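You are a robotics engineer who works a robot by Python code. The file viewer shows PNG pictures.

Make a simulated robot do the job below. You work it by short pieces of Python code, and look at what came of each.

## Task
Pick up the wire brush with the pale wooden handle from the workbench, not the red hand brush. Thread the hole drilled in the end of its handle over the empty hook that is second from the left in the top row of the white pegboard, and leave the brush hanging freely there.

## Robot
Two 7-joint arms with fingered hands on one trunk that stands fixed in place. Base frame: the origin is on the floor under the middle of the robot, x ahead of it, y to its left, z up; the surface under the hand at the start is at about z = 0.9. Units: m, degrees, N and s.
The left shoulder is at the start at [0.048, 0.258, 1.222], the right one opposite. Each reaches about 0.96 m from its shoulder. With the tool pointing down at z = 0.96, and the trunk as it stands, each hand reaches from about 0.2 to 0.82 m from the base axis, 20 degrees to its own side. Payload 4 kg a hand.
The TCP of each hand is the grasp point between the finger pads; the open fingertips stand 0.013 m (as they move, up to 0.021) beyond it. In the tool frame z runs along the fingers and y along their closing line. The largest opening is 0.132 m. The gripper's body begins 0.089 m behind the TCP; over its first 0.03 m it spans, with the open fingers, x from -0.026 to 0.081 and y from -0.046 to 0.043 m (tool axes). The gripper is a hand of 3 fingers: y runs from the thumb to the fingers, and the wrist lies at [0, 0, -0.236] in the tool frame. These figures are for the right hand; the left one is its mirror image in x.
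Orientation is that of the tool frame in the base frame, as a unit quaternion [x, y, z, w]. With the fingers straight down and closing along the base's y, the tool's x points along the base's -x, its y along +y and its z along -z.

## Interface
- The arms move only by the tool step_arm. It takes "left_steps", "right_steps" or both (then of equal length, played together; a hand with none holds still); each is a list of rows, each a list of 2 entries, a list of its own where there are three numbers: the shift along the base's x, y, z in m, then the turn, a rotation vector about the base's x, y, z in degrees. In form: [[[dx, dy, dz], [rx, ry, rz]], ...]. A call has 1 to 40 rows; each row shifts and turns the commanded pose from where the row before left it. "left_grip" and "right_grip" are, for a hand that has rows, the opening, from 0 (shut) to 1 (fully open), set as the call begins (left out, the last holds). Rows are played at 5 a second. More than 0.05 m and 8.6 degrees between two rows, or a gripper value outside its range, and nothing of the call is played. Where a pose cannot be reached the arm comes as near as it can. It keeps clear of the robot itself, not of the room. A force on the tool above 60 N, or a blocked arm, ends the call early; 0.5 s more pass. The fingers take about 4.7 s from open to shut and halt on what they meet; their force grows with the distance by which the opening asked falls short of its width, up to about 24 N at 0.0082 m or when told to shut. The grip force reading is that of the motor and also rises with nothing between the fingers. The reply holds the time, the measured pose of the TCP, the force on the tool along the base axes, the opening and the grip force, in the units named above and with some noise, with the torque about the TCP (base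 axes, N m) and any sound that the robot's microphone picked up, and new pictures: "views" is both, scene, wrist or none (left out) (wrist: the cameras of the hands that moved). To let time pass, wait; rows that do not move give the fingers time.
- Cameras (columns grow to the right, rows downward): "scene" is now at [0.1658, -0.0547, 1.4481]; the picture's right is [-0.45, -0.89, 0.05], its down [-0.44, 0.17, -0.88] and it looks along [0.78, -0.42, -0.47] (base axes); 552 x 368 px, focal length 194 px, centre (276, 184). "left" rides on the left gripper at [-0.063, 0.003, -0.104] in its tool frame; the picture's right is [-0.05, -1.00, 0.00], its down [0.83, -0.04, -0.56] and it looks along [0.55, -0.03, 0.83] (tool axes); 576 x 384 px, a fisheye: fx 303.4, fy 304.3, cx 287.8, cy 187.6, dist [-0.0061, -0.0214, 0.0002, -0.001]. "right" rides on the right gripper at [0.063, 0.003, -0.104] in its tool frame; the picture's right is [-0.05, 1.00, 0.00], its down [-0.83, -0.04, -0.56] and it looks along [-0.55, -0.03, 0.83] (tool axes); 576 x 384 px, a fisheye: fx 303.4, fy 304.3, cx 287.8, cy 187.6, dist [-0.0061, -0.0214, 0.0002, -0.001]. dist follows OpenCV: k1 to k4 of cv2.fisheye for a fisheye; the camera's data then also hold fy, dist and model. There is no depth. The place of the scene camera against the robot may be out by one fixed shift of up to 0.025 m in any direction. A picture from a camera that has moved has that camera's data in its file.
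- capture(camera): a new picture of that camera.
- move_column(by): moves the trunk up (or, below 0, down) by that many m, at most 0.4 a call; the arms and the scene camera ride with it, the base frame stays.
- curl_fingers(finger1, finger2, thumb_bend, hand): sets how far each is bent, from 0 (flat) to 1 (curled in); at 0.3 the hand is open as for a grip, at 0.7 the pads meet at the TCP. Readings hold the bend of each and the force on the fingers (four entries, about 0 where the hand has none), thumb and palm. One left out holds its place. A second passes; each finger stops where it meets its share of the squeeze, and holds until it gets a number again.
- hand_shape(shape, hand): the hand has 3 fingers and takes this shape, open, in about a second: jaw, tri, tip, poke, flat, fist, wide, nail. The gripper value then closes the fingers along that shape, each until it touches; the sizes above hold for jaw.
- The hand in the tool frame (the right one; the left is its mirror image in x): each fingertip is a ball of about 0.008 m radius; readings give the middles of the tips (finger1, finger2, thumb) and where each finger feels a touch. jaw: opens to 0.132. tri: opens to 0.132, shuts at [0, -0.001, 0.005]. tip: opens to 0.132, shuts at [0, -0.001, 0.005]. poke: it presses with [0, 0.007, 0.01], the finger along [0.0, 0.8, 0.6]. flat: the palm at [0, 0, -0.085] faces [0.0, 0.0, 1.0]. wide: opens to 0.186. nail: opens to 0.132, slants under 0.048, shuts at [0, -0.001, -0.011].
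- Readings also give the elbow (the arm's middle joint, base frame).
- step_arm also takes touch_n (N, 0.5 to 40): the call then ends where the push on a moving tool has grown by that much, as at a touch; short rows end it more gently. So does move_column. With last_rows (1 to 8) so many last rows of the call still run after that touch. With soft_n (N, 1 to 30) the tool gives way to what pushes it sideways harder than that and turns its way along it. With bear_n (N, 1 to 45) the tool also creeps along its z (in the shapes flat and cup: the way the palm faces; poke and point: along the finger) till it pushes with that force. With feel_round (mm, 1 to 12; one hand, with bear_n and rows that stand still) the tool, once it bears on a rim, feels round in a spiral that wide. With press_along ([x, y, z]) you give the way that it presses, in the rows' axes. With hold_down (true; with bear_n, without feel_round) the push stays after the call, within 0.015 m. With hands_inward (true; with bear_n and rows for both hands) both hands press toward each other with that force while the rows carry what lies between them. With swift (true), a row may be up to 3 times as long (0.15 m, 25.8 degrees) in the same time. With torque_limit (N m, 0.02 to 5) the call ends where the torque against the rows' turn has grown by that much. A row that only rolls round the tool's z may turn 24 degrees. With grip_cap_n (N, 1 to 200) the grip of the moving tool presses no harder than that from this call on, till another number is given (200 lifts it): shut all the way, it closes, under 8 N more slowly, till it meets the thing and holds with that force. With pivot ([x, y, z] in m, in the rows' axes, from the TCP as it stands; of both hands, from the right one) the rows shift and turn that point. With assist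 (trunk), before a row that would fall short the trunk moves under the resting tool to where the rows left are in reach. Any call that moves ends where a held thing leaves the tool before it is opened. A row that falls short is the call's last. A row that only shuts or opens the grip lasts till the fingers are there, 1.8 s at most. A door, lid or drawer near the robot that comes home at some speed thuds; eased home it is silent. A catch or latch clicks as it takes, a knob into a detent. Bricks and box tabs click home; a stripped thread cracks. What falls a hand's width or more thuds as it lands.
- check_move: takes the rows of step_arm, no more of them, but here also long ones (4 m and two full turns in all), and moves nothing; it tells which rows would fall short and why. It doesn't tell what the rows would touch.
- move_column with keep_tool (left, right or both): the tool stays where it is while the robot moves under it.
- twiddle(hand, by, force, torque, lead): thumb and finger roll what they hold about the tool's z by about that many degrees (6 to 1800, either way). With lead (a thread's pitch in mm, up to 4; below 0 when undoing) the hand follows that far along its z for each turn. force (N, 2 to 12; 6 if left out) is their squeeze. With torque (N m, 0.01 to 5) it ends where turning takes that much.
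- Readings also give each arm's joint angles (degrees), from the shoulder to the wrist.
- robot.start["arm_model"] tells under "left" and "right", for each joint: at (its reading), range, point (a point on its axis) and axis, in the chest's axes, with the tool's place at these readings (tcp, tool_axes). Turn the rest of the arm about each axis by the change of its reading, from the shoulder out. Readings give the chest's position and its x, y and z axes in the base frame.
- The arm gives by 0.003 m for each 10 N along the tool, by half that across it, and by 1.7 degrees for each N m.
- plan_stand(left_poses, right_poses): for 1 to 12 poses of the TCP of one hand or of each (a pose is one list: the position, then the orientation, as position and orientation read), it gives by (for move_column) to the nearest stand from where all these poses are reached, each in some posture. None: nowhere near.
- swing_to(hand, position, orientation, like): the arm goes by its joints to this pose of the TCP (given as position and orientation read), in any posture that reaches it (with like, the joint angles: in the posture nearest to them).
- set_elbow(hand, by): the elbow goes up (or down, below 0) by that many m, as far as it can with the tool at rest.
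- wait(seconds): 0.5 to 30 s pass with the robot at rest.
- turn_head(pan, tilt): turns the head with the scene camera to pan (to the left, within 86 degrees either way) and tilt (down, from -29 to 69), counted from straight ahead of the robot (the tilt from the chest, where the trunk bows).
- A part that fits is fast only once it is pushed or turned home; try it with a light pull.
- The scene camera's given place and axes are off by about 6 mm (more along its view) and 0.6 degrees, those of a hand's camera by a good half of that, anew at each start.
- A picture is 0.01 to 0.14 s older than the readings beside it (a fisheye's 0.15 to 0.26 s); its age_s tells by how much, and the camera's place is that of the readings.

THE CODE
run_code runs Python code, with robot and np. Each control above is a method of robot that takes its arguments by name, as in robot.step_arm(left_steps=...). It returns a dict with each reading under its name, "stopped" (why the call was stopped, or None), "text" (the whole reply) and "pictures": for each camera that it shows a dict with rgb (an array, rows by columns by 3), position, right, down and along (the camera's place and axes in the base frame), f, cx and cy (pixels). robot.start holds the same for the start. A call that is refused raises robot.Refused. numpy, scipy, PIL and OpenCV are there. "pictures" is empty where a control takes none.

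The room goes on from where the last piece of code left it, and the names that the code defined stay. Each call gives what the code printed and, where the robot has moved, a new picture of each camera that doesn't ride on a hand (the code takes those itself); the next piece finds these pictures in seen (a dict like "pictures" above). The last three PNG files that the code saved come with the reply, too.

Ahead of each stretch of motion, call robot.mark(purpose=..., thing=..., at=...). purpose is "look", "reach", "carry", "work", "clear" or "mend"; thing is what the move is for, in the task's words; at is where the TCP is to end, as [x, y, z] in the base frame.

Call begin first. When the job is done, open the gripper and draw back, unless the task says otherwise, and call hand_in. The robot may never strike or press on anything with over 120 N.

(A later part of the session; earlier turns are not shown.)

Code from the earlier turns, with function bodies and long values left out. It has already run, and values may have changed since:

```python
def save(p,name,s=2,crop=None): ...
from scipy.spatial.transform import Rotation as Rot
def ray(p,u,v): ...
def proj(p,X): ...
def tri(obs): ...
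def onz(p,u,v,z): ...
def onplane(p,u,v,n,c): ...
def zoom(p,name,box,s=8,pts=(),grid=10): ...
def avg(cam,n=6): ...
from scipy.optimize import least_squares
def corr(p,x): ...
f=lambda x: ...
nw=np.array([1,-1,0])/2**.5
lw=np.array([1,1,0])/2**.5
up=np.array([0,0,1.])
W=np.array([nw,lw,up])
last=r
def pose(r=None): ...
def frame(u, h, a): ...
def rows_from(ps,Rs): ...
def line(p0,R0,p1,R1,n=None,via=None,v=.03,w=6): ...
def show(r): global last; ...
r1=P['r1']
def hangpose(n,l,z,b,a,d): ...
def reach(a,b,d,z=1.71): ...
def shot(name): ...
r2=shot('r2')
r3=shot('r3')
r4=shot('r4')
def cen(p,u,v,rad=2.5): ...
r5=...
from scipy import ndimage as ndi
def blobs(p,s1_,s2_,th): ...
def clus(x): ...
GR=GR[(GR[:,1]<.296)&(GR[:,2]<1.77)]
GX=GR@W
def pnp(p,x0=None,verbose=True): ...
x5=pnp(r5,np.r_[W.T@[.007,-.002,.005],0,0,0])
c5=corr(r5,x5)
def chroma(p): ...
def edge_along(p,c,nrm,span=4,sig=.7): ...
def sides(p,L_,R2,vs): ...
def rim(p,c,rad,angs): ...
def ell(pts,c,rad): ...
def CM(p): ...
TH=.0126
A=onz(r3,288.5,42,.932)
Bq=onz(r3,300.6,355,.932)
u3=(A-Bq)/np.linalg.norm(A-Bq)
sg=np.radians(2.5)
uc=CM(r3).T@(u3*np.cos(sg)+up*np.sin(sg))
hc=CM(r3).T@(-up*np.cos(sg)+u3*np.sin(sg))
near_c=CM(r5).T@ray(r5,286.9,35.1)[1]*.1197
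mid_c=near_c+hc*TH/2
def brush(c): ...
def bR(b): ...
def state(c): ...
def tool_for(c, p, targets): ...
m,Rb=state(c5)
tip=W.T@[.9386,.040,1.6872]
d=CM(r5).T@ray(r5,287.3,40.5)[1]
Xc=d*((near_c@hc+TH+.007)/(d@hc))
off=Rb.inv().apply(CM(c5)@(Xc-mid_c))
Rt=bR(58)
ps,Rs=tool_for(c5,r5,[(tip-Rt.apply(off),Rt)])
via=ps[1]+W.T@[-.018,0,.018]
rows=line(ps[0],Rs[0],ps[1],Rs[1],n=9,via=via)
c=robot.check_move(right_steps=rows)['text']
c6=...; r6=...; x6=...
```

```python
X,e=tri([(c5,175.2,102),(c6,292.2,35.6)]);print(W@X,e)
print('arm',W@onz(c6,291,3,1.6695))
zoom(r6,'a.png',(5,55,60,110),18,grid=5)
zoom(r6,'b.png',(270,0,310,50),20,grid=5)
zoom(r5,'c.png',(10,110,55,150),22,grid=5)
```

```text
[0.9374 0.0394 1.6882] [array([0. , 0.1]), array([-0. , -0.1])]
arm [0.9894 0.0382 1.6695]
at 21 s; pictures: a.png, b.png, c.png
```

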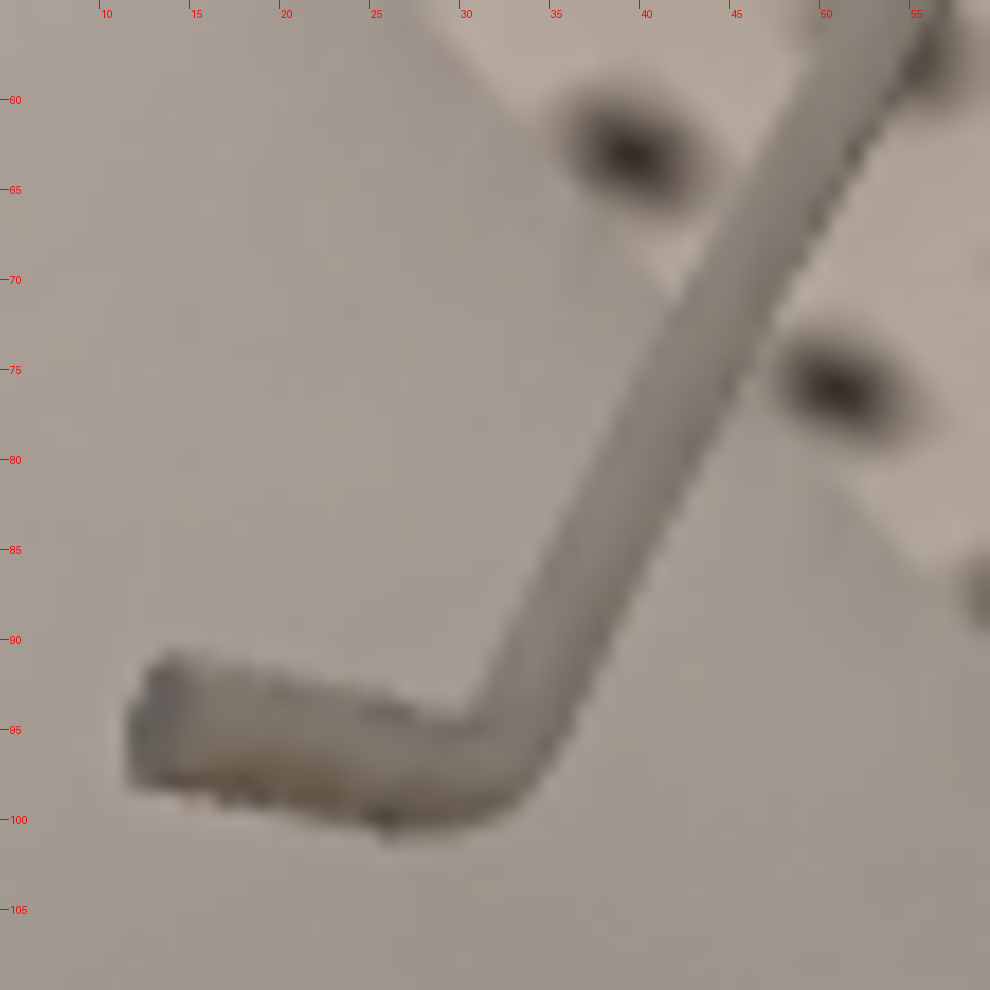

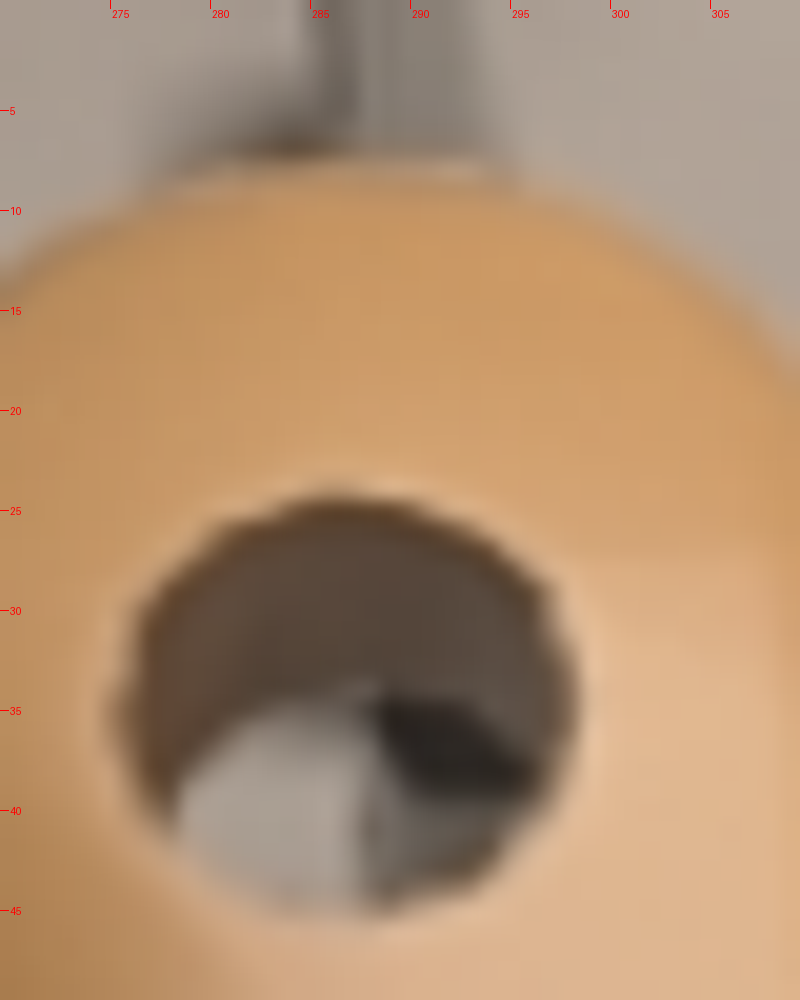

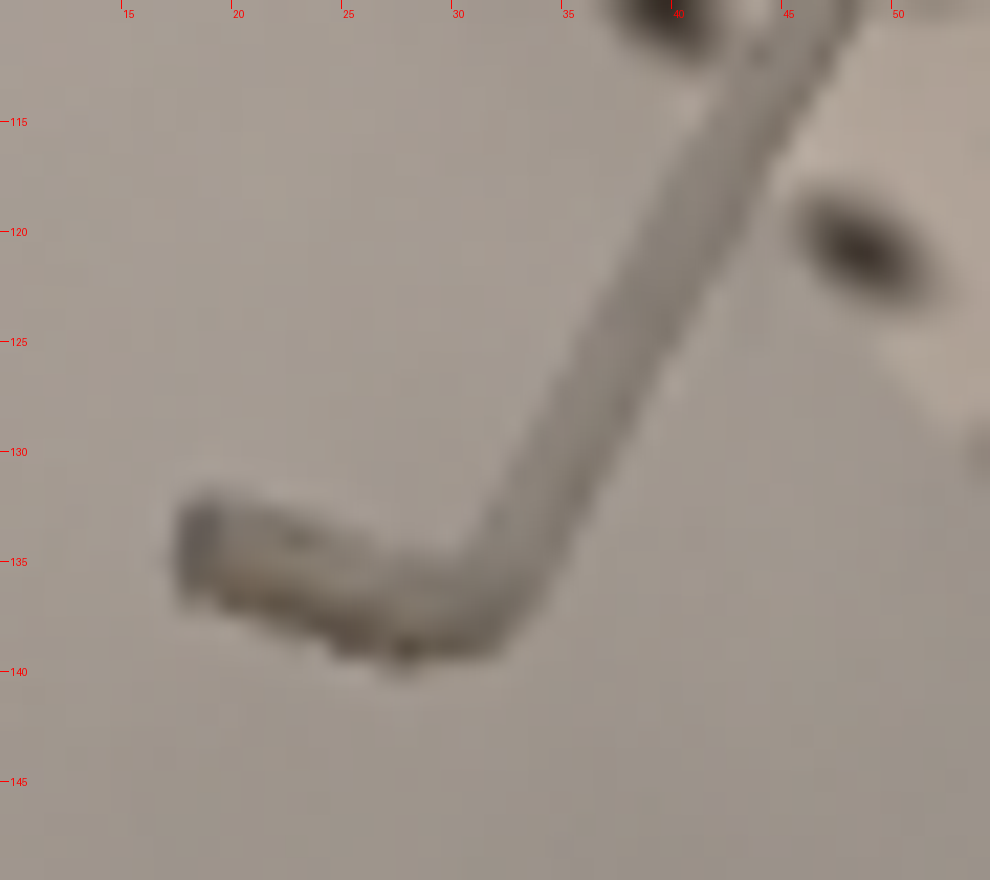

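```python
tip,e=tri([(c5,175.4,102),(c6,292.4,35.2)]);print('tip',W@tip,e)
print('arm',W@onz(c6,289.2,3,1.669))
t1,e=tri([(c5,18.5,134.4),(c6,13.2,94.5)]);print('tip1',W@t1,e)
k1,e=tri([(c5,31,138.3),(c6,31.7,98.3)]);print('bend1',W@k1,e)
for l in [.2185,.2195]:
    Q=np.array([W@onplane(c6,*uv,lw,l) for uv in [(13.2,94.5),(20,95.7),(26,97),(31.7,98.3),(35.9,90),(42.7,76.5),(51,60),(62.5,37)]]);print(Q)
    print(np.degrees(np.arctan2(-np.diff(Q[:,2]),np.diff(Q[:,0]))))
print([W@onplane(c5,*uv,lw,.0393) for uv in [(175.4,102),(183.7,112),(187.7,100),(193.8,80),(198.5,65)]])
```

```text
tip [0.9376 0.0392 1.6882] [array([-0. , -0.1]), array([0. , 0.1])]
arm [0.9902 0.0393 1.669 ]
tip1 [0.9362 0.2164 1.6891] [array([-0.1, -0. ]), array([0.2, 0.1])]
bend1 [0.9422 0.2134 1.6733] [array([0., 0.]), array([-0.,  0.])]
[[0.9373 0.2185 1.6882]
 [0.9404 0.2185 1.6817]
 [0.943  0.2185 1.6758]
 [0.9455 0.2185 1.67  ]
 [0.9531 0.2185 1.6693]
 [0.9659 0.2185 1.6684]
 [0.9824 0.2185 1.668 ]
 [1.0071 0.2185 1.6686]]
[64.9953 66.3401 66.6635  5.5015  3.7929  1.6015 -1.3888]
[[0.9379 0.2195 1.6877]
 [0.941  0.2195 1.6812]
 [0.9436 0.2195 1.6752]
 [0.9461 0.2195 1.6694]
 [0.9537 0.2195 1.6686]
 [0.9666 0.2195 1.6678]
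 [0.9832 0.2195 1.6673]
 [1.0081 0.2195 1.6679]]
[64.9953 66.3401 66.6635  5.5015  3.7929  1.6015 -1.3888]
[array([0.9376, 0.0393, 1.6881]), array([0.9428, 0.0393, 1.6719]), array([0.9568, 0.0393, 1.6703]), array([0.9818, 0.0393, 1.6689]), array([1.003 , 0.0393, 1.668 ])]
at 21 s; pictures: none, as the robot has not moved
```

```python
LH=.0393;TP=np.array([.9376,1.6882]);BD=np.array([.9455,1.6704]);AR=np.array([np.cos(np.radians(3)),-np.sin(np.radians(3))])
TD=(BD-TP)/np.linalg.norm(BD-TP)
wire=np.vstack([TP+TD*s for s in np.linspace(0,np.linalg.norm(BD-TP),100)]+[BD+AR*s for s in np.linspace(0,.08,400)])
def clear(c,b):
    b=np.radians(b);hh=np.array([np.cos(b),-np.sin(b)]);uu=np.array([np.sin(b),np.cos(b)])
    x=(wire-c)@hh;y=(wire-c)@uu;dx=np.abs(x)-TH/2;out=[]
    for dy in (.00425-y,.00425+y):
        out.append((np.hypot(np.maximum(dx,0),np.maximum(dy,0))+np.minimum(np.maximum(dx,dy),0)).min()-.0023)
    return np.array(out)
from scipy.optimize import minimize
bis=np.array([np.cos(np.radians(34.5)),-np.sin(np.radians(34.5))]);bn=np.array([-bis[1],bis[0]])
path=[]
for s in np.arange(-.009,.0091,.001):
    best=max((clear(BD+bis*s+bn*o,b).min(),o,b) for o in np.arange(.001,.007,.0001) for b in np.arange(3,61,1.))
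    c_=BD+bis*s+bn*best[1];path.append((s,c_,best[2]));print(round(s,4),c_,best[2],round(best[0]*1000,2))
def P3(c): return W.T@[c[0],LH,c[1]]
cur=(c6,r6,x6);cnt=6
def look():
    global cur,cnt
    cnt+=1;p=shot('r%d'%cnt);x=pnp(p,cur[2]);c=corr(p,x);cur=(c,p,x);m,Rb=state(c)
    M=W@Rb.as_matrix();print('clear (bridge, handle) mm',clear((W@m)[[0,2]],np.degrees(np.arctan2(-M[2,2],M[0,2])))*1000,'tip in hole frame',Rb.inv().apply(P3(TP)-m)*1000,'s',((W@m)[[0,2]]-BD)@bis*1000)
    print('handle',sides(p,([40,65],[256.7,258.5]),([40,65],[317.5,319]),[38,41,44,47,50])[:,1:4].mean(0))
    save(p,'a.png');zoom(p,'b.png',(250,0,325,65),14,grid=5,pts=[proj(c,P3(TP))])
def go(targets,**k):
    ps,Rs=tool_for(cur[0],cur[1],[(P3(c_),bR(b)) for c_,b in targets]);rows=rows_from(ps,Rs)
    t=robot.check_move(right_steps=rows)['text']
    if not t.startswith('every'): print(t);return
    r=robot.step_arm(right_steps=rows,**k);show(r);print('F wall',W@r['right_wrist_force'],'T wall',W@r['right_wrist_torque']);look()
robot.mark(purpose="work",thing="thread the hole in the wire brush's handle over the hook",at=hangpose(.985,LH,1.668,4,21.5,.056)[0].tolist())
m=(W@brush(c6)[0])[[0,2]];e_=TP-TD*.0085
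go([((m+e_)/2,59),(e_,60)])
```

```text
-0.009 [0.9412 1.68  ] 60.0 1.24
-0.008 [0.9417 1.679 ] 60.0 1.25
-0.007 [0.9422 1.6779] 60.0 1.26
-0.006 [0.9427 1.6768] 59.0 1.13
-0.005 [0.9432 1.6759] 55.0 0.69
-0.004 [0.9438 1.675 ] 51.0 0.34
-0.003 [0.9444 1.6742] 46.0 0.09
-0.002 [0.9452 1.6734] 42.0 -0.08
-0.001 [0.9459 1.6728] 39.0 -0.17
-0.0 [0.9467 1.6721] 35.0 -0.24
0.001 [0.9476 1.6716] 30.0 -0.18
0.002 [0.9485 1.6712] 27.0 -0.07
0.003 [0.9494 1.6708] 23.0 0.1
0.004 [0.9504 1.6704] 18.0 0.33
0.005 [0.9514 1.6702] 14.0 0.69
0.006 [0.9525 1.6701] 10.0 1.13
0.007 [0.9538 1.6701] 5.0 1.63
0.008 [0.9549 1.6699] 3.0 1.95
0.009 [0.956  1.6698] 3.0 1.94
stopped None
clock 22.1
right_position [0.6526, -0.5913, 1.6633]
right_orientation [0.833, -0.342, 0.4, 0.169]
right_wrist_force [0.3, -0.7, -1.0]
right_wrist_torque [-0.05, -0.08, -0.02]
right_grip_width 0.0179
right_grasp_force 24.4
right_finger forces [10.4, 11.3, 0.1, 0.1, 20.9, 0.0]
right_fingertips [[0.0125, 0.0173, 0.0045], [-0.0115, 0.0163, 0.0042], [-0.0001, -0.016, 0.0047]]
right_joint angles [-32.8, 140.9, 44.8, 43.1, -90.0, 76.1, -55.0]
right_elbow [0.1791, -0.4556, 1.6536]
chest position [-0.0267, -0.0019, 1.432]
+ right_touch [[0.0121, 0.0107, 0.0039], [-0.0113, 0.0108, 0.0024], [-0.0006, -0.0097, 0.0042]]
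+ right joints allow a turn about the tool's z of [220.0, -110.0]
F wall [ 0.7071 -0.2828 -1.    ] T wall [ 0.0212 -0.0919 -0.02  ]
pnp 122 rms 0.15 [ 0.0062 -0.0006  0.0056] [-0.1543  0.2125 -0.081 ]
hole mid [0.9344 0.0405 1.6948] b 60.0 side tilt u,h [ 0.1 -0.2]
clear (bridge, handle) mm [2.6507 1.5039] tip in hole frame [-0.5919  1.172   7.3418] s -22.962934970017805
handle [256.9168 318.204   61.2872]
at 22 s; pictures: scene, a.png, b.png
```

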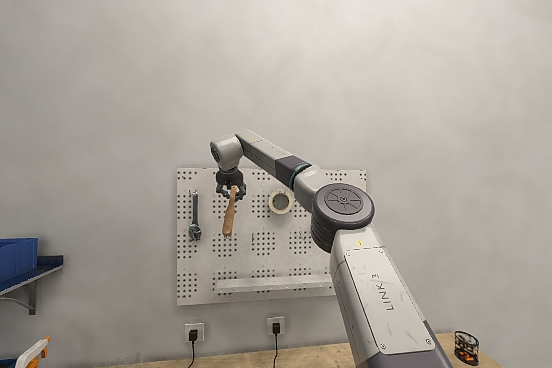

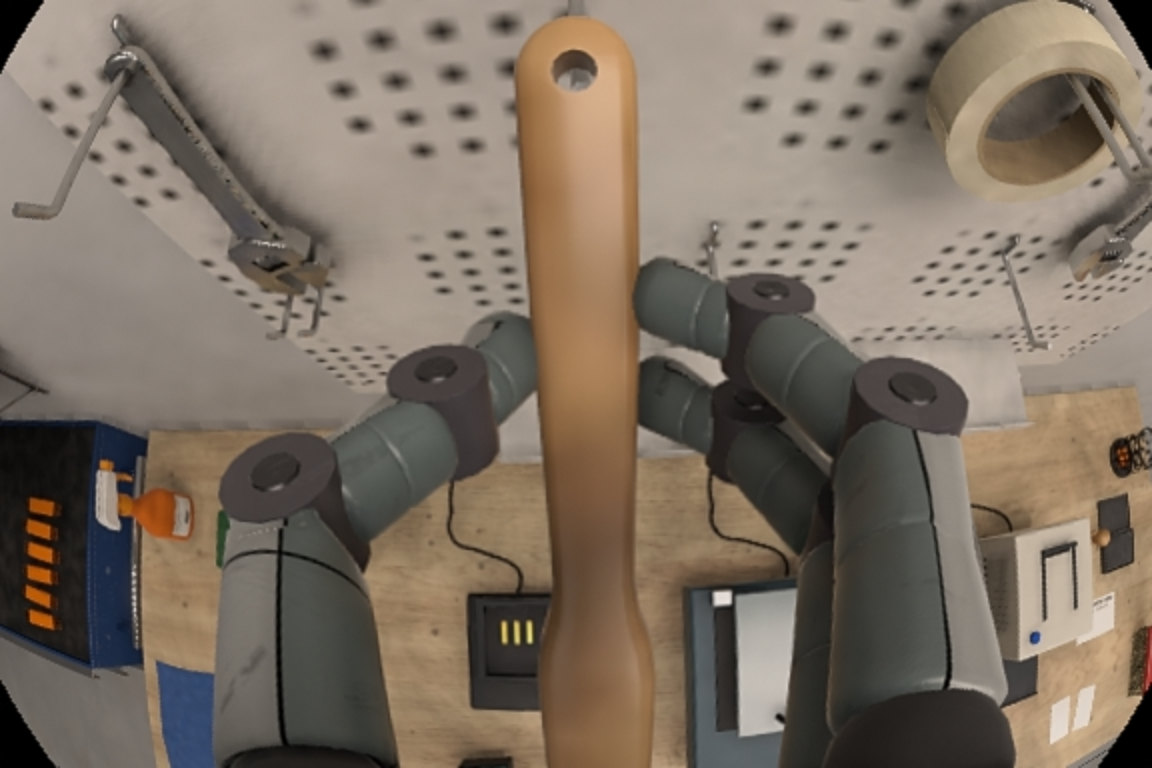

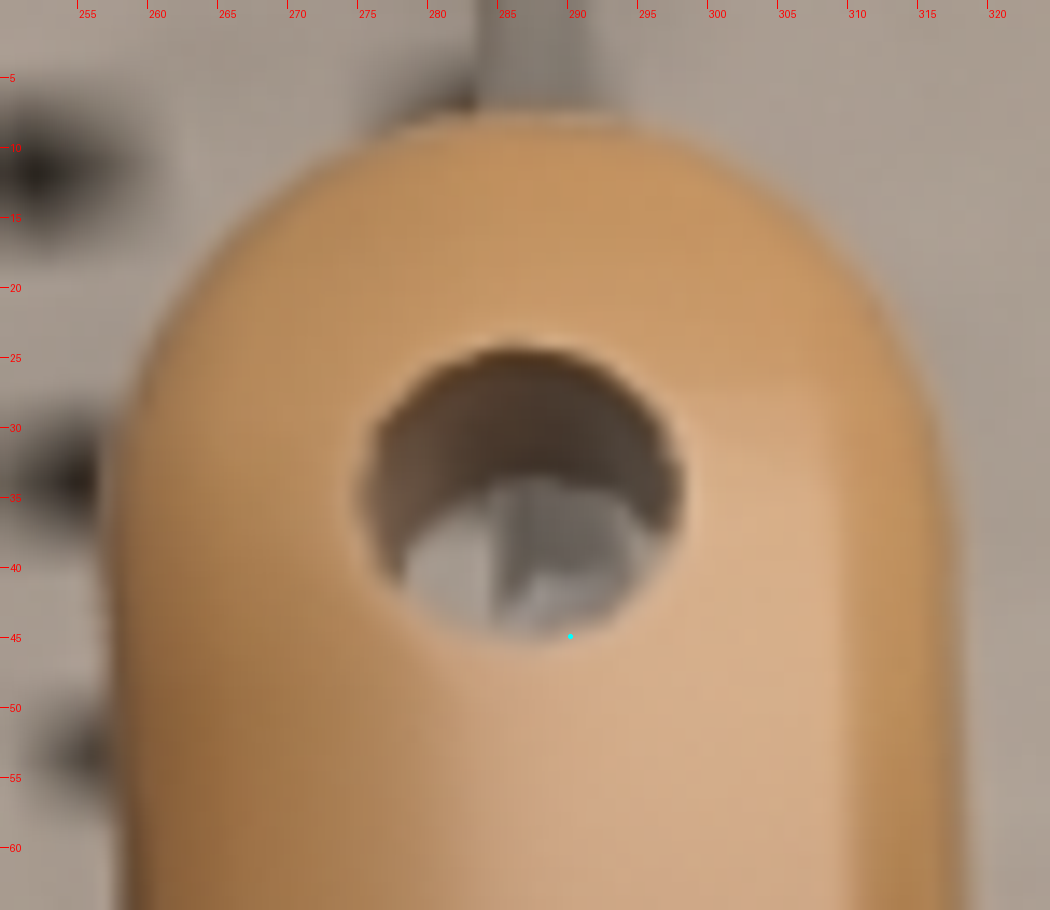

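```python
go([(TP-TD*.0068,60),(TP-TD*.004,60),(TP-TD*.0005,60),(TP+TD*.003,60),(TP+TD*.006,60),(TP+TD*.009,60)],touch_n=4)
```

```text
stopped None
clock 23.7
right_position [0.6556, -0.5985, 1.648]
right_orientation [0.833, -0.346, 0.398, 0.164]
right_wrist_force [0.0, -0.9, -0.6]
right_wrist_torque [-0.05, -0.08, 0.0]
right_grip_width 0.0179
right_grasp_force 24.2
right_finger forces [10.3, 11.4, 0.0, 0.0, 20.9, 0.0]
right_fingertips [[0.0125, 0.0173, 0.0045], [-0.0115, 0.0163, 0.0042], [-0.0001, -0.016, 0.0047]]
right_joint angles [-33.2, 139.6, 44.3, 44.4, -89.9, 74.8, -54.1]
right_elbow [0.1773, -0.4625, 1.647]
chest position [-0.0268, -0.0021, 1.432]
+ right_touch [[0.0127, 0.0114, 0.0039], [-0.0106, 0.0106, 0.0017], [-0.0008, -0.0096, 0.0043]]
+ right joints allow a turn about the tool's z of [220.0, -110.0]
F wall [ 0.6364 -0.6364 -0.6   ] T wall [ 0.0212 -0.0919  0.    ]
pnp 122 rms 0.15 [0.0055 0.0005 0.0093] [ 0.017   0.2335 -0.03  ]
hole mid [0.9407 0.0377 1.6817] b 60.3 side tilt u,h [-0.3  0.3]
clear (bridge, handle) mm [1.4833 1.0971] tip in hole frame [ 0.5324 -1.6295 -7.1966] s -10.336984443413822
handle [256.5968 318.144   61.5472]
at 24 s; pictures: scene, a.png, b.png
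```

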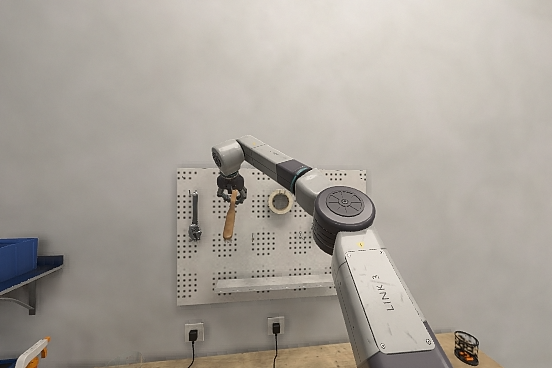

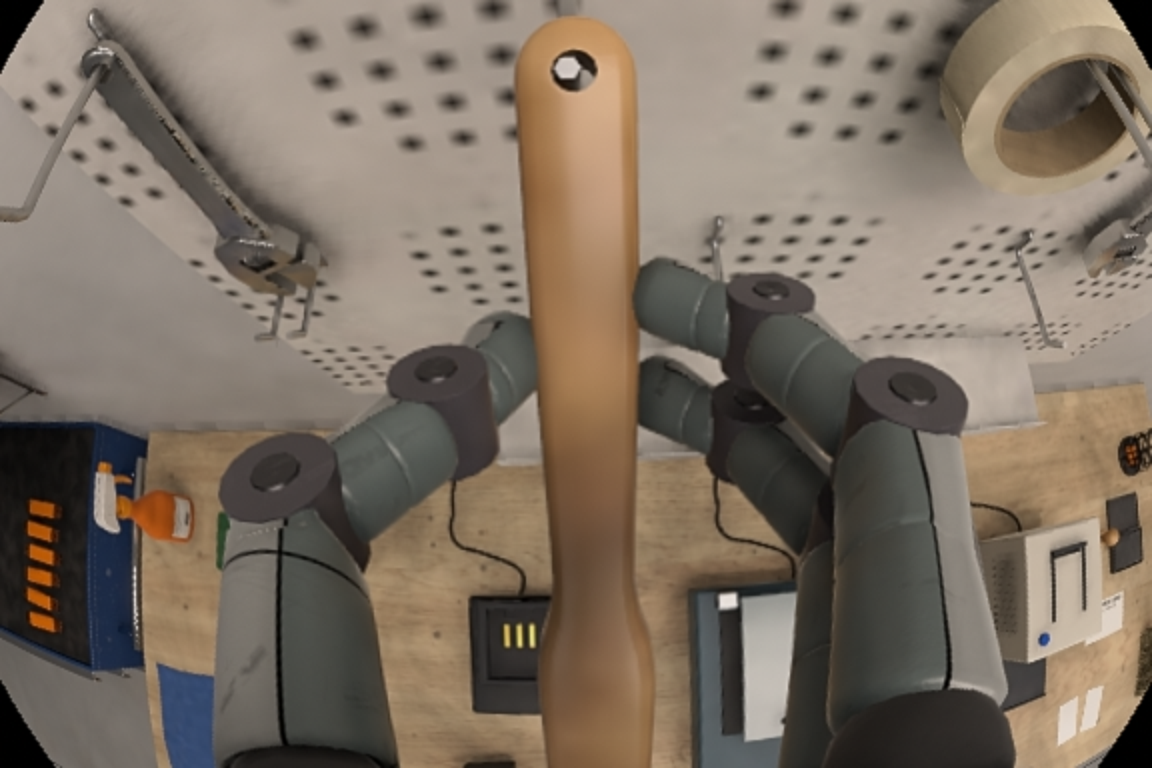

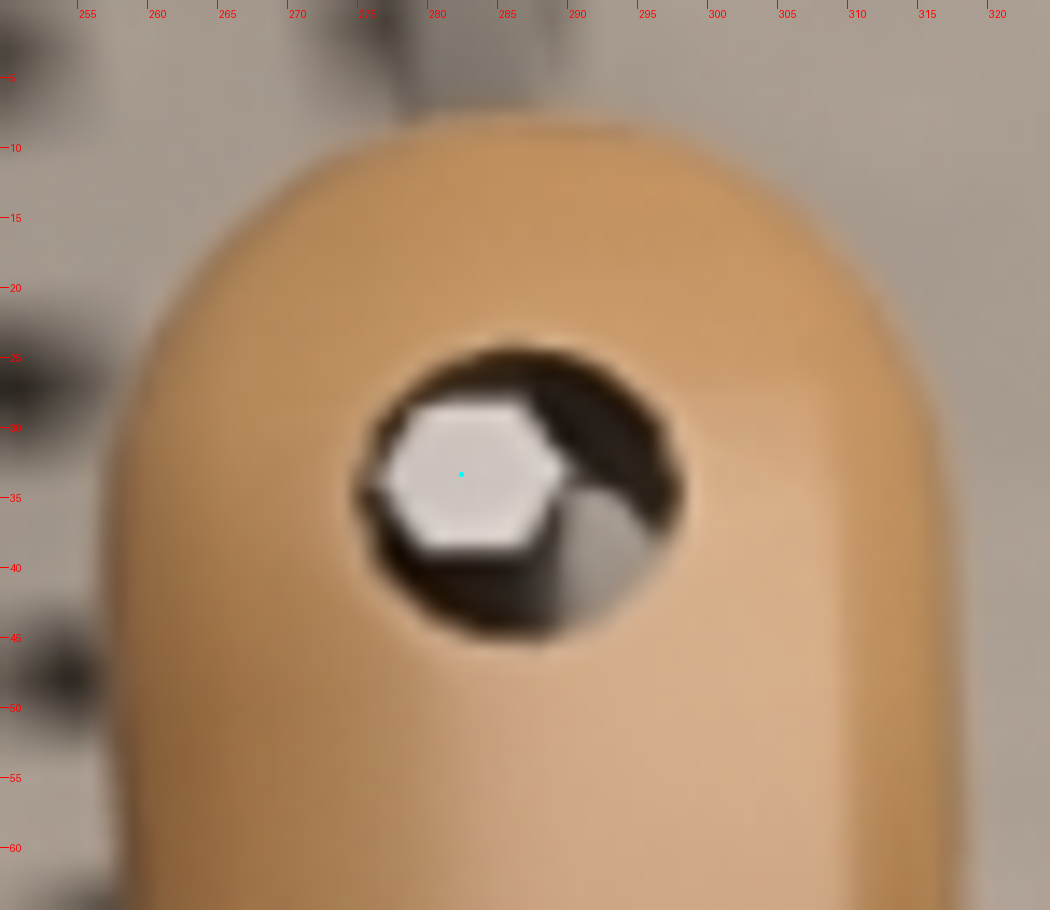

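```python
LH=.0390
pt={round(s*1000):(c_,b) for s,c_,b in path}
go([pt[-8],pt[-6],pt[-5],pt[-4],pt[-3]],touch_n=5)
```

```text
stopped None
clock 25.2
right_position [0.6643, -0.6075, 1.6298]
right_orientation [0.779, -0.317, 0.499, 0.211]
right_wrist_force [0.5, -1.8, 0.3]
right_wrist_torque [-0.05, -0.05, 0.0]
right_grip_width 0.0179
right_grasp_force 23.7
right_finger forces [10.8, 11.1, 0.1, 0.1, 20.8, 0.0]
right_fingertips [[0.0125, 0.0173, 0.0045], [-0.0124, 0.0157, 0.0048], [-0.0001, -0.016, 0.0047]]
right_joint angles [-27.9, 133.4, 39.7, 62.9, -106.5, 64.1, -38.5]
right_elbow [0.1476, -0.4924, 1.6434]
chest position [-0.0261, -0.0016, 1.4323]
+ right_touch [[0.0124, 0.0104, 0.0044], [-0.0115, 0.0099, 0.0018], [0.0, -0.0104, 0.0043]]
+ right joints allow a turn about the tool's z of [210.0, -130.0]
F wall [ 1.6263 -0.9192  0.3   ] T wall [ 0.     -0.0707  0.    ]
pnp 91 rms 0.18 [0.0062 0.0002 0.0095] [-1.5681  0.0039  0.2458]
hole mid [0.945  0.0384 1.6741] b 47.2 side tilt u,h [ 0.2 -0. ]
clear (bridge, handle) mm [ 0.006  -0.2041] tip in hole frame [  4.1597  -0.6021 -15.409 ] s -2.4694516246334994
handle [257.3168 318.244   60.9272]
at 25 s; pictures: scene, a.png, b.png
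```

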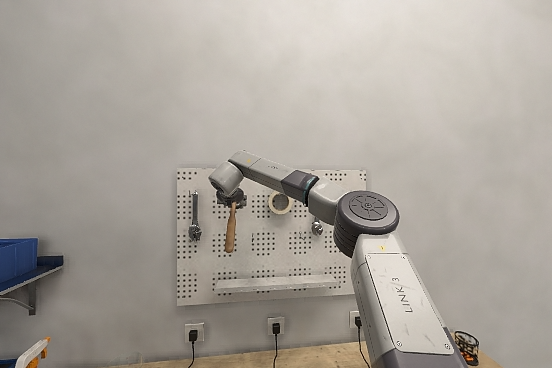

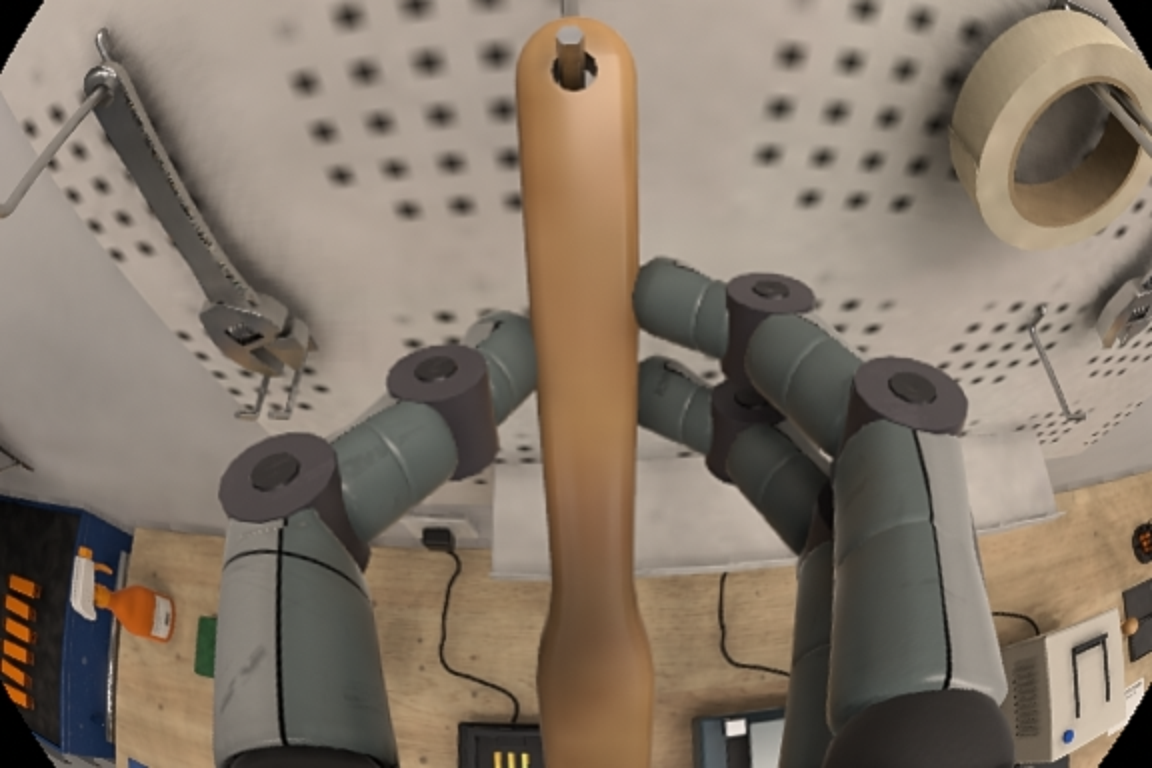

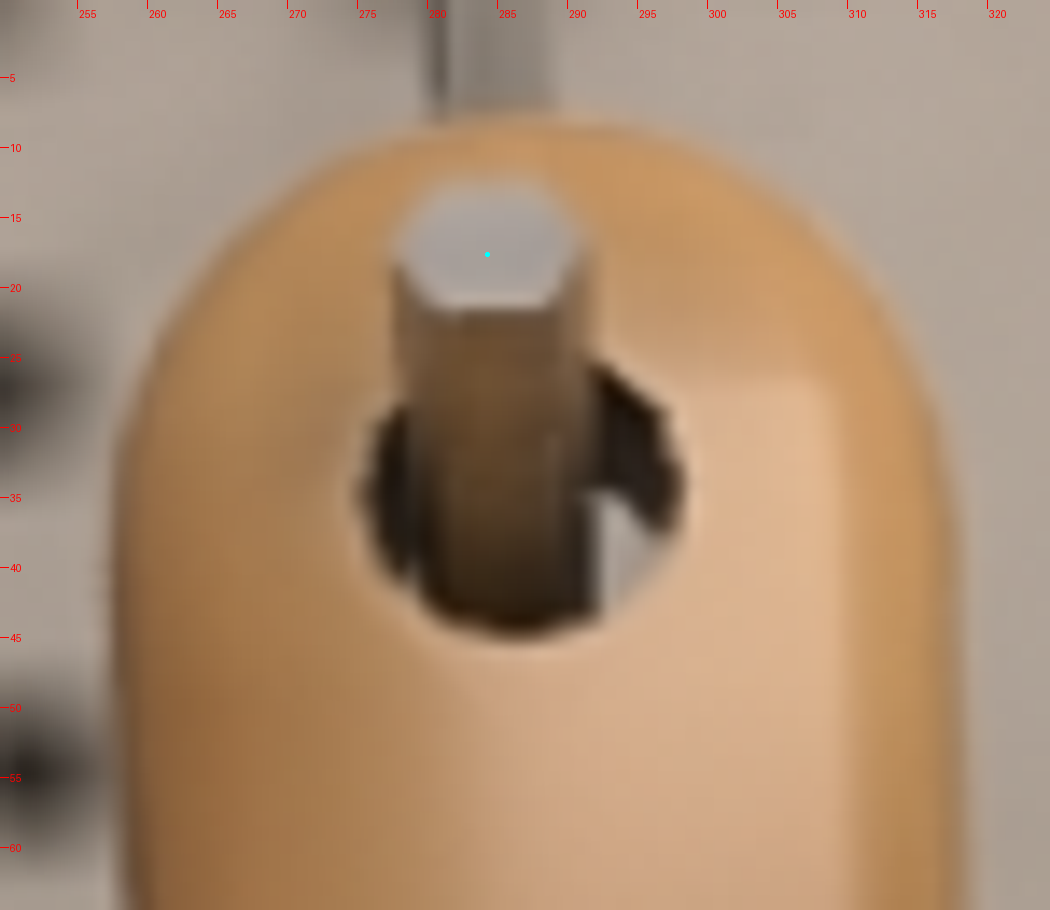

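```python
go([pt[-2],pt[-1],pt[0],pt[1],pt[2],pt[3]],touch_n=6)
```

```text
stopped stopped in row 6 (right hand): the force on the tool changed by as much as was asked; the commanded pose now lies on the row's line, as far along as the tool got
clock 27.2
right_position [0.6796, -0.6195, 1.6154]
right_orientation [0.665, -0.275, 0.642, 0.264]
right_wrist_force [0.2, -1.4, 2.2]
right_wrist_torque [-0.05, -0.05, -0.03]
right_grip_width 0.017
right_grasp_force 24.1
right_finger forces [10.2, 11.2, 0.0, 0.0, 21.2, 0.1]
right_fingertips [[0.0117, 0.0162, 0.0049], [-0.0124, 0.0157, 0.0048], [-0.0001, -0.016, 0.0047]]
right_joint angles [-25.7, 131.3, 31.1, 78.2, -137.4, 55.8, -8.2]
right_elbow [0.1372, -0.5006, 1.6362]
chest position [-0.0264, -0.0006, 1.4342]
+ right_touch [[0.0124, 0.011, 0.0046], [-0.0099, 0.0111, 0.0011], [-0.0003, -0.0094, 0.0037]]
+ right joints allow a turn about the tool's z of [200.0, -170.0]
+ stopped in row 6 (right hand) the force on the tool changed by as much as was asked; the commanded pose now lies on the row's line, as far along as the tool got
F wall [ 1.1314 -0.8485  2.2   ] T wall [ 0.     -0.0707 -0.03  ]
pnp 105 rms 0.15 [ 0.0048 -0.0011  0.007 ] [ 0.0592  0.0816 -0.0429]
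hole mid [0.9474 0.0397 1.6727] b 23.3 side tilt u,h [-0.3  0.4]
clear (bridge, handle) mm [-0.7938 -0.8845] tip in hole frame [ 10.3907   0.5944 -15.1592] s 0.2902122285823496
handle [258.7168 318.144   59.4272]
at 27 s; pictures: scene, a.png, b.png
```

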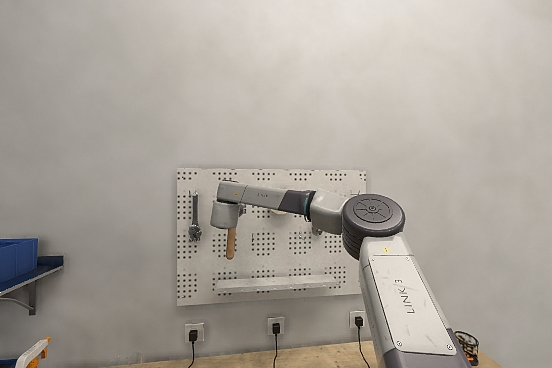

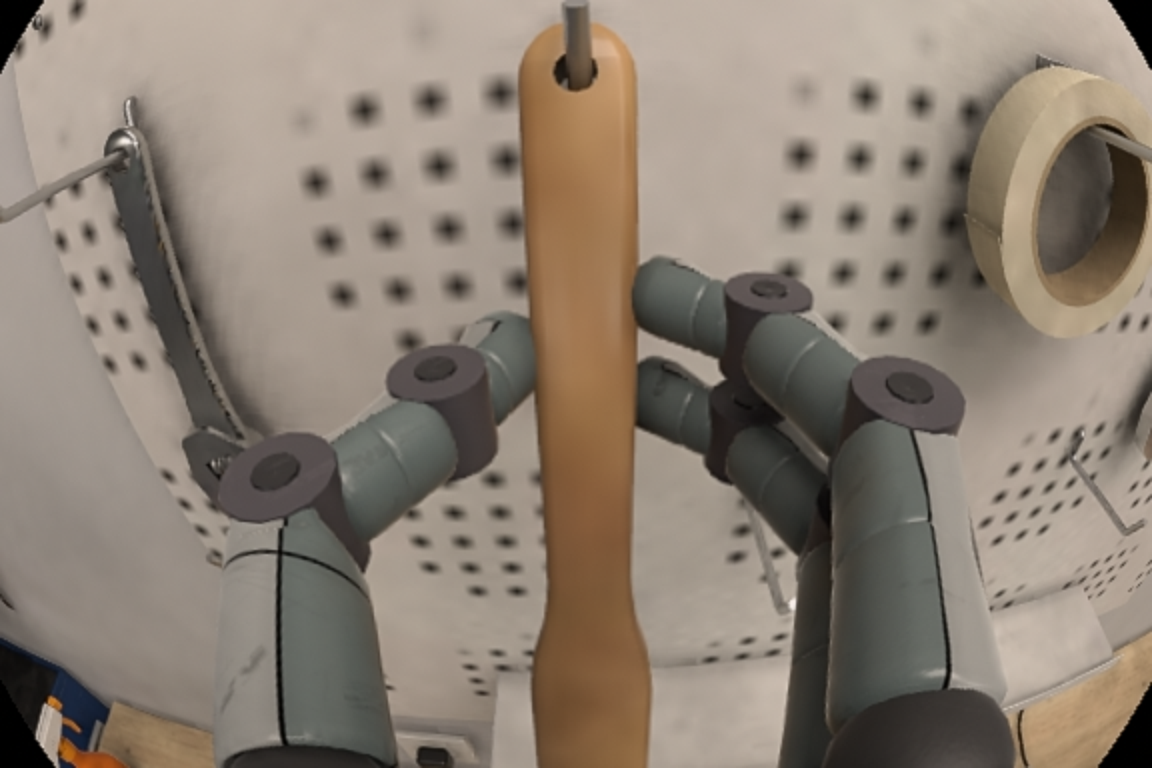

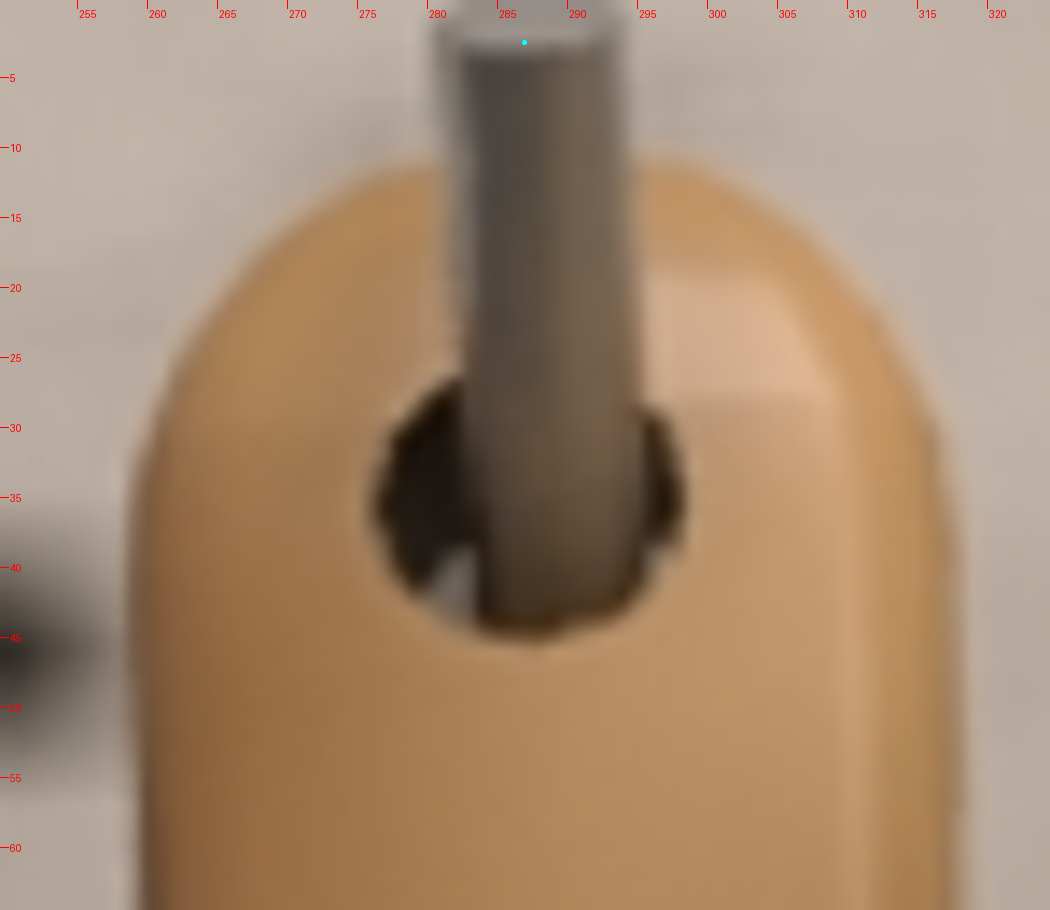

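```python
def setgrip(width,uv):
    global uc,hc,near_c,mid_c
    dist=.1222*59.7/width;sg=(.1222-dist)/.056
    uc=CM(r3).T@(u3*np.cos(sg)+up*np.sin(sg));hc=CM(r3).T@(-up*np.cos(sg)+u3*np.sin(sg))
    near_c=CM(r5).T@ray(r5,*uv)[1]*dist;mid_c=near_c+hc*TH/2
setgrip(59.43,(287.3,35.5));m,Rb=state(cur[0]);print(((W@m)[[0,2]]-BD)@bis)
dz=np.array([0,.0005])
go([(pt[5][0]+dz,21),(pt[7][0]+dz,16),(BD+AR*.011+dz,12),(BD+AR*.015+dz,8),(BD+AR*.02+dz,6)],touch_n=6)
```

```text
hole mid [0.9503 0.0396 1.6718] b 26.4 side tilt u,h [-0.2  0.4]
0.0031371923004810953
stopped None
clock 29.2
right_position [0.7034, -0.6425, 1.6079]
right_orientation [0.544, -0.224, 0.746, 0.313]
right_wrist_force [0.2, 0.2, 0.9]
right_wrist_torque [-0.04, -0.05, -0.03]
right_grip_width 0.0171
right_grasp_force 24.0
right_finger forces [10.3, 10.5, 0.0, 0.0, 21.2, 0.0]
right_fingertips [[0.0117, 0.0162, 0.0049], [-0.0124, 0.0157, 0.0048], [-0.0001, -0.016, 0.0047]]
right_joint angles [-32.6, 140.1, 18.6, 77.9, -163.6, 58.6, 25.7]
right_elbow [0.1792, -0.4673, 1.6428]
chest position [-0.0256, -0.0016, 1.4334]
+ right_touch [[0.0121, 0.0108, 0.0041], [-0.0104, 0.0111, 0.0008], [-0.0003, -0.0098, 0.0033]]
+ right joints allow a turn about the tool's z of [140.0, -200.0]
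F wall [-0.      0.2828  0.9   ] T wall [ 0.0071 -0.0636 -0.03  ]
pnp 79 rms 0.16 [ 0.0038 -0.      0.0065] [ 0.1186  0.1298 -0.076 ]
hole mid [0.9644 0.0401 1.6696] b 6.2 side tilt u,h [ 0.2 -0.1]
clear (bridge, handle) mm [1.772  1.4034] tip in hole frame [ 15.5797   1.218  -28.6672] s 16.038300335796283
handle [258.2768 317.104   58.8272]
at 29 s; pictures: scene, a.png, b.png
```

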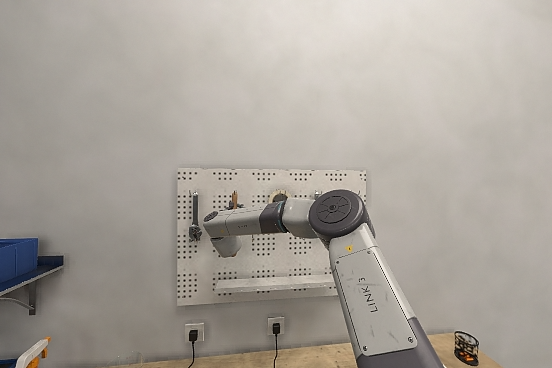

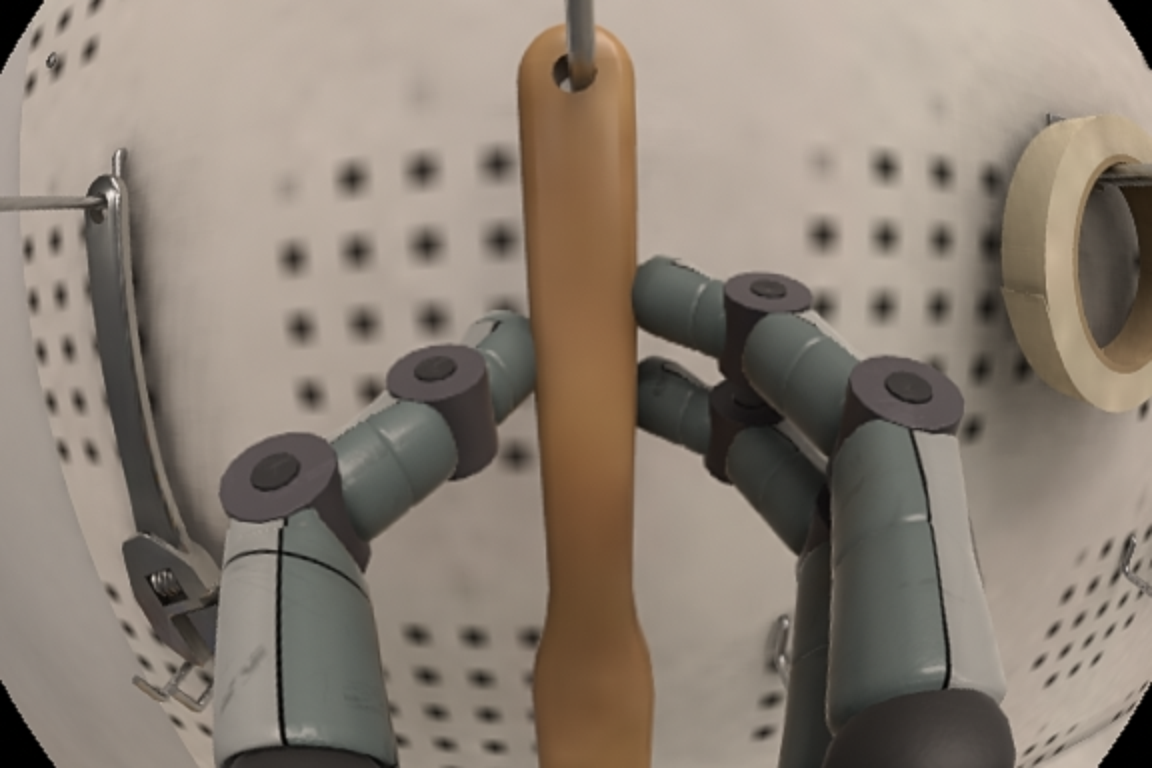

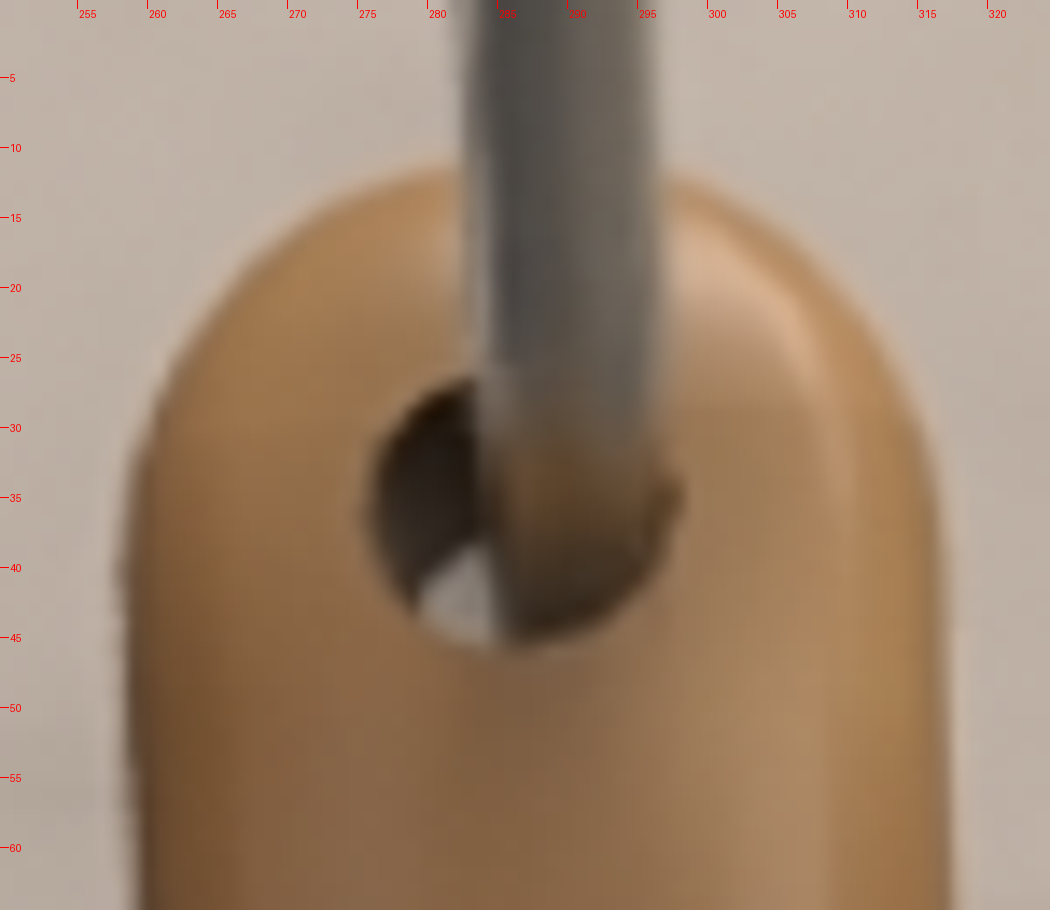

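```python
setgrip(58.9,(286.8,36.2));state(cur[0])
dz=np.array([0,.0002])
go([(BD+AR*.025+dz,5.5),(BD+AR*.030+dz,4),(BD+AR*.035+dz,2.5),(BD+AR*.038-dz,2)],touch_n=5)
```

```text
hole mid [0.9655 0.0403 1.6694] b 7.4 side tilt u,h [ 0.2 -0.1]
right hand would fall short: row 4 (row 4: joint 2, 5 at its end (1 is at the shoulder); short by 0.005 m and 2.0 degrees; another posture of the arm reaches the last pose; with assist the robot looks for a place from which the rows are in reach)
right fingertips at the last pose, as now bent (base frame): [[0.707, -0.673, 1.618], [0.714, -0.678, 1.595], [0.733, -0.653, 1.606]]
at 29 s; pictures: scene
```

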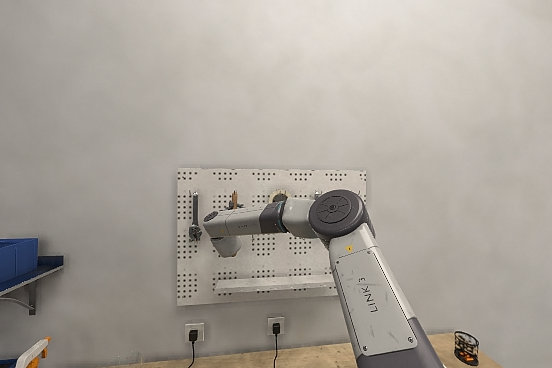

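```python
AM=robot.start['arm_model']['right']
def fk(qd,r):
    Rm=np.eye(3);t=np.zeros(3)
    for i in range(7):
        Q=Rot.from_rotvec(np.array(AM['axis'][i])*np.radians(qd[i]-AM['at'][i])).as_matrix();pp=np.array(AM['point'][i])
        t=t+Rm@(pp-Q@pp);Rm=Rm@Q
    C=np.array(r['chest axes']).T
    return np.array(r['chest position'])+C@(Rm@AM['tcp']+t),Rot.from_matrix(C@Rm@np.array(AM['tool_axes']).T)
q0=np.array(last['right_joint angles']);f0,F0=fk(q0,last);print(f0,pose()[0])
def ikfix(dp,dR,j5):
    def res(x):
        q_=np.insert(x,4,j5);p_,R2=fk(q_,last);return np.r_[p_-f0-dp,.2*(R2*(dR*F0).inv()).as_rotvec()]
    so=least_squares(res,np.delete(q0,4));return np.insert(so.x,4,j5).round(1),round(np.linalg.norm(so.fun),4)
for s,b in [(.03,7.4),(.036,7.4),(.03,6),(.036,6),(.03,4),(.036,4)]:
    ps,Rs=tool_for(cur[0],cur[1],[(P3(BD+AR*s),bR(b))])
    print(s,b,ikfix(ps[1]-ps[0],Rs[1]*Rs[0].inv(),-163),robot.check_move(right_steps=line(ps[0],Rs[0],ps[1],Rs[1],n=4))['text'][:120])
```

```text
[ 0.7011 -0.645   1.6092] [ 0.7034 -0.6425  1.6079]
0.03 7.4 (array([ -33.9,  141.4,   17.5,   75.4, -163. ,   57. ,   27.3]), np.float64(0.0)) every row is in reach
right fingertips at the last pose, as now bent (base frame): [[0.699, -0.664, 1.619], [0.704, -0.6
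0.036 7.4 (array([ -34.9,  141.6,   17.7,   73.8, -163. ,   56.1,   27.6]), np.float64(0.0)) every row is in reach
right fingertips at the last pose, as now bent (base frame): [[0.703, -0.668, 1.619], [0.708, -0.6
0.03 6 (array([ -34.4,  144.1,   14.2,   74.8, -163. ,   57.3,   31.6]), np.float64(0.0)) every row is in reach
right fingertips at the last pose, as now bent (base frame): [[0.699, -0.665, 1.619], [0.705, -0.6
0.036 6 (array([ -35.4,  144.3,   14.4,   73.2, -163. ,   56.5,   31.8]), np.float64(0.0)) every row is in reach
right fingertips at the last pose, as now bent (base frame): [[0.704, -0.669, 1.619], [0.709, -0.6
0.03 4 (array([ -35.5,  147.5,   10.2,   73.9, -163. ,   58.1,   37. ]), np.float64(0.0)) every row is in reach
right fingertips at the last pose, as now bent (base frame): [[0.7, -0.666, 1.619], [0.707, -0.671
0.036 4 (array([ -36.5,  147.6,   10.3,   72.2, -163. ,   57.2,   37.2]), np.float64(0.0)) every row is in reach
right fingertips at the last pose, as now bent (base frame): [[0.705, -0.67, 1.618], [0.711, -0.67
at 29 s; pictures: scene
```

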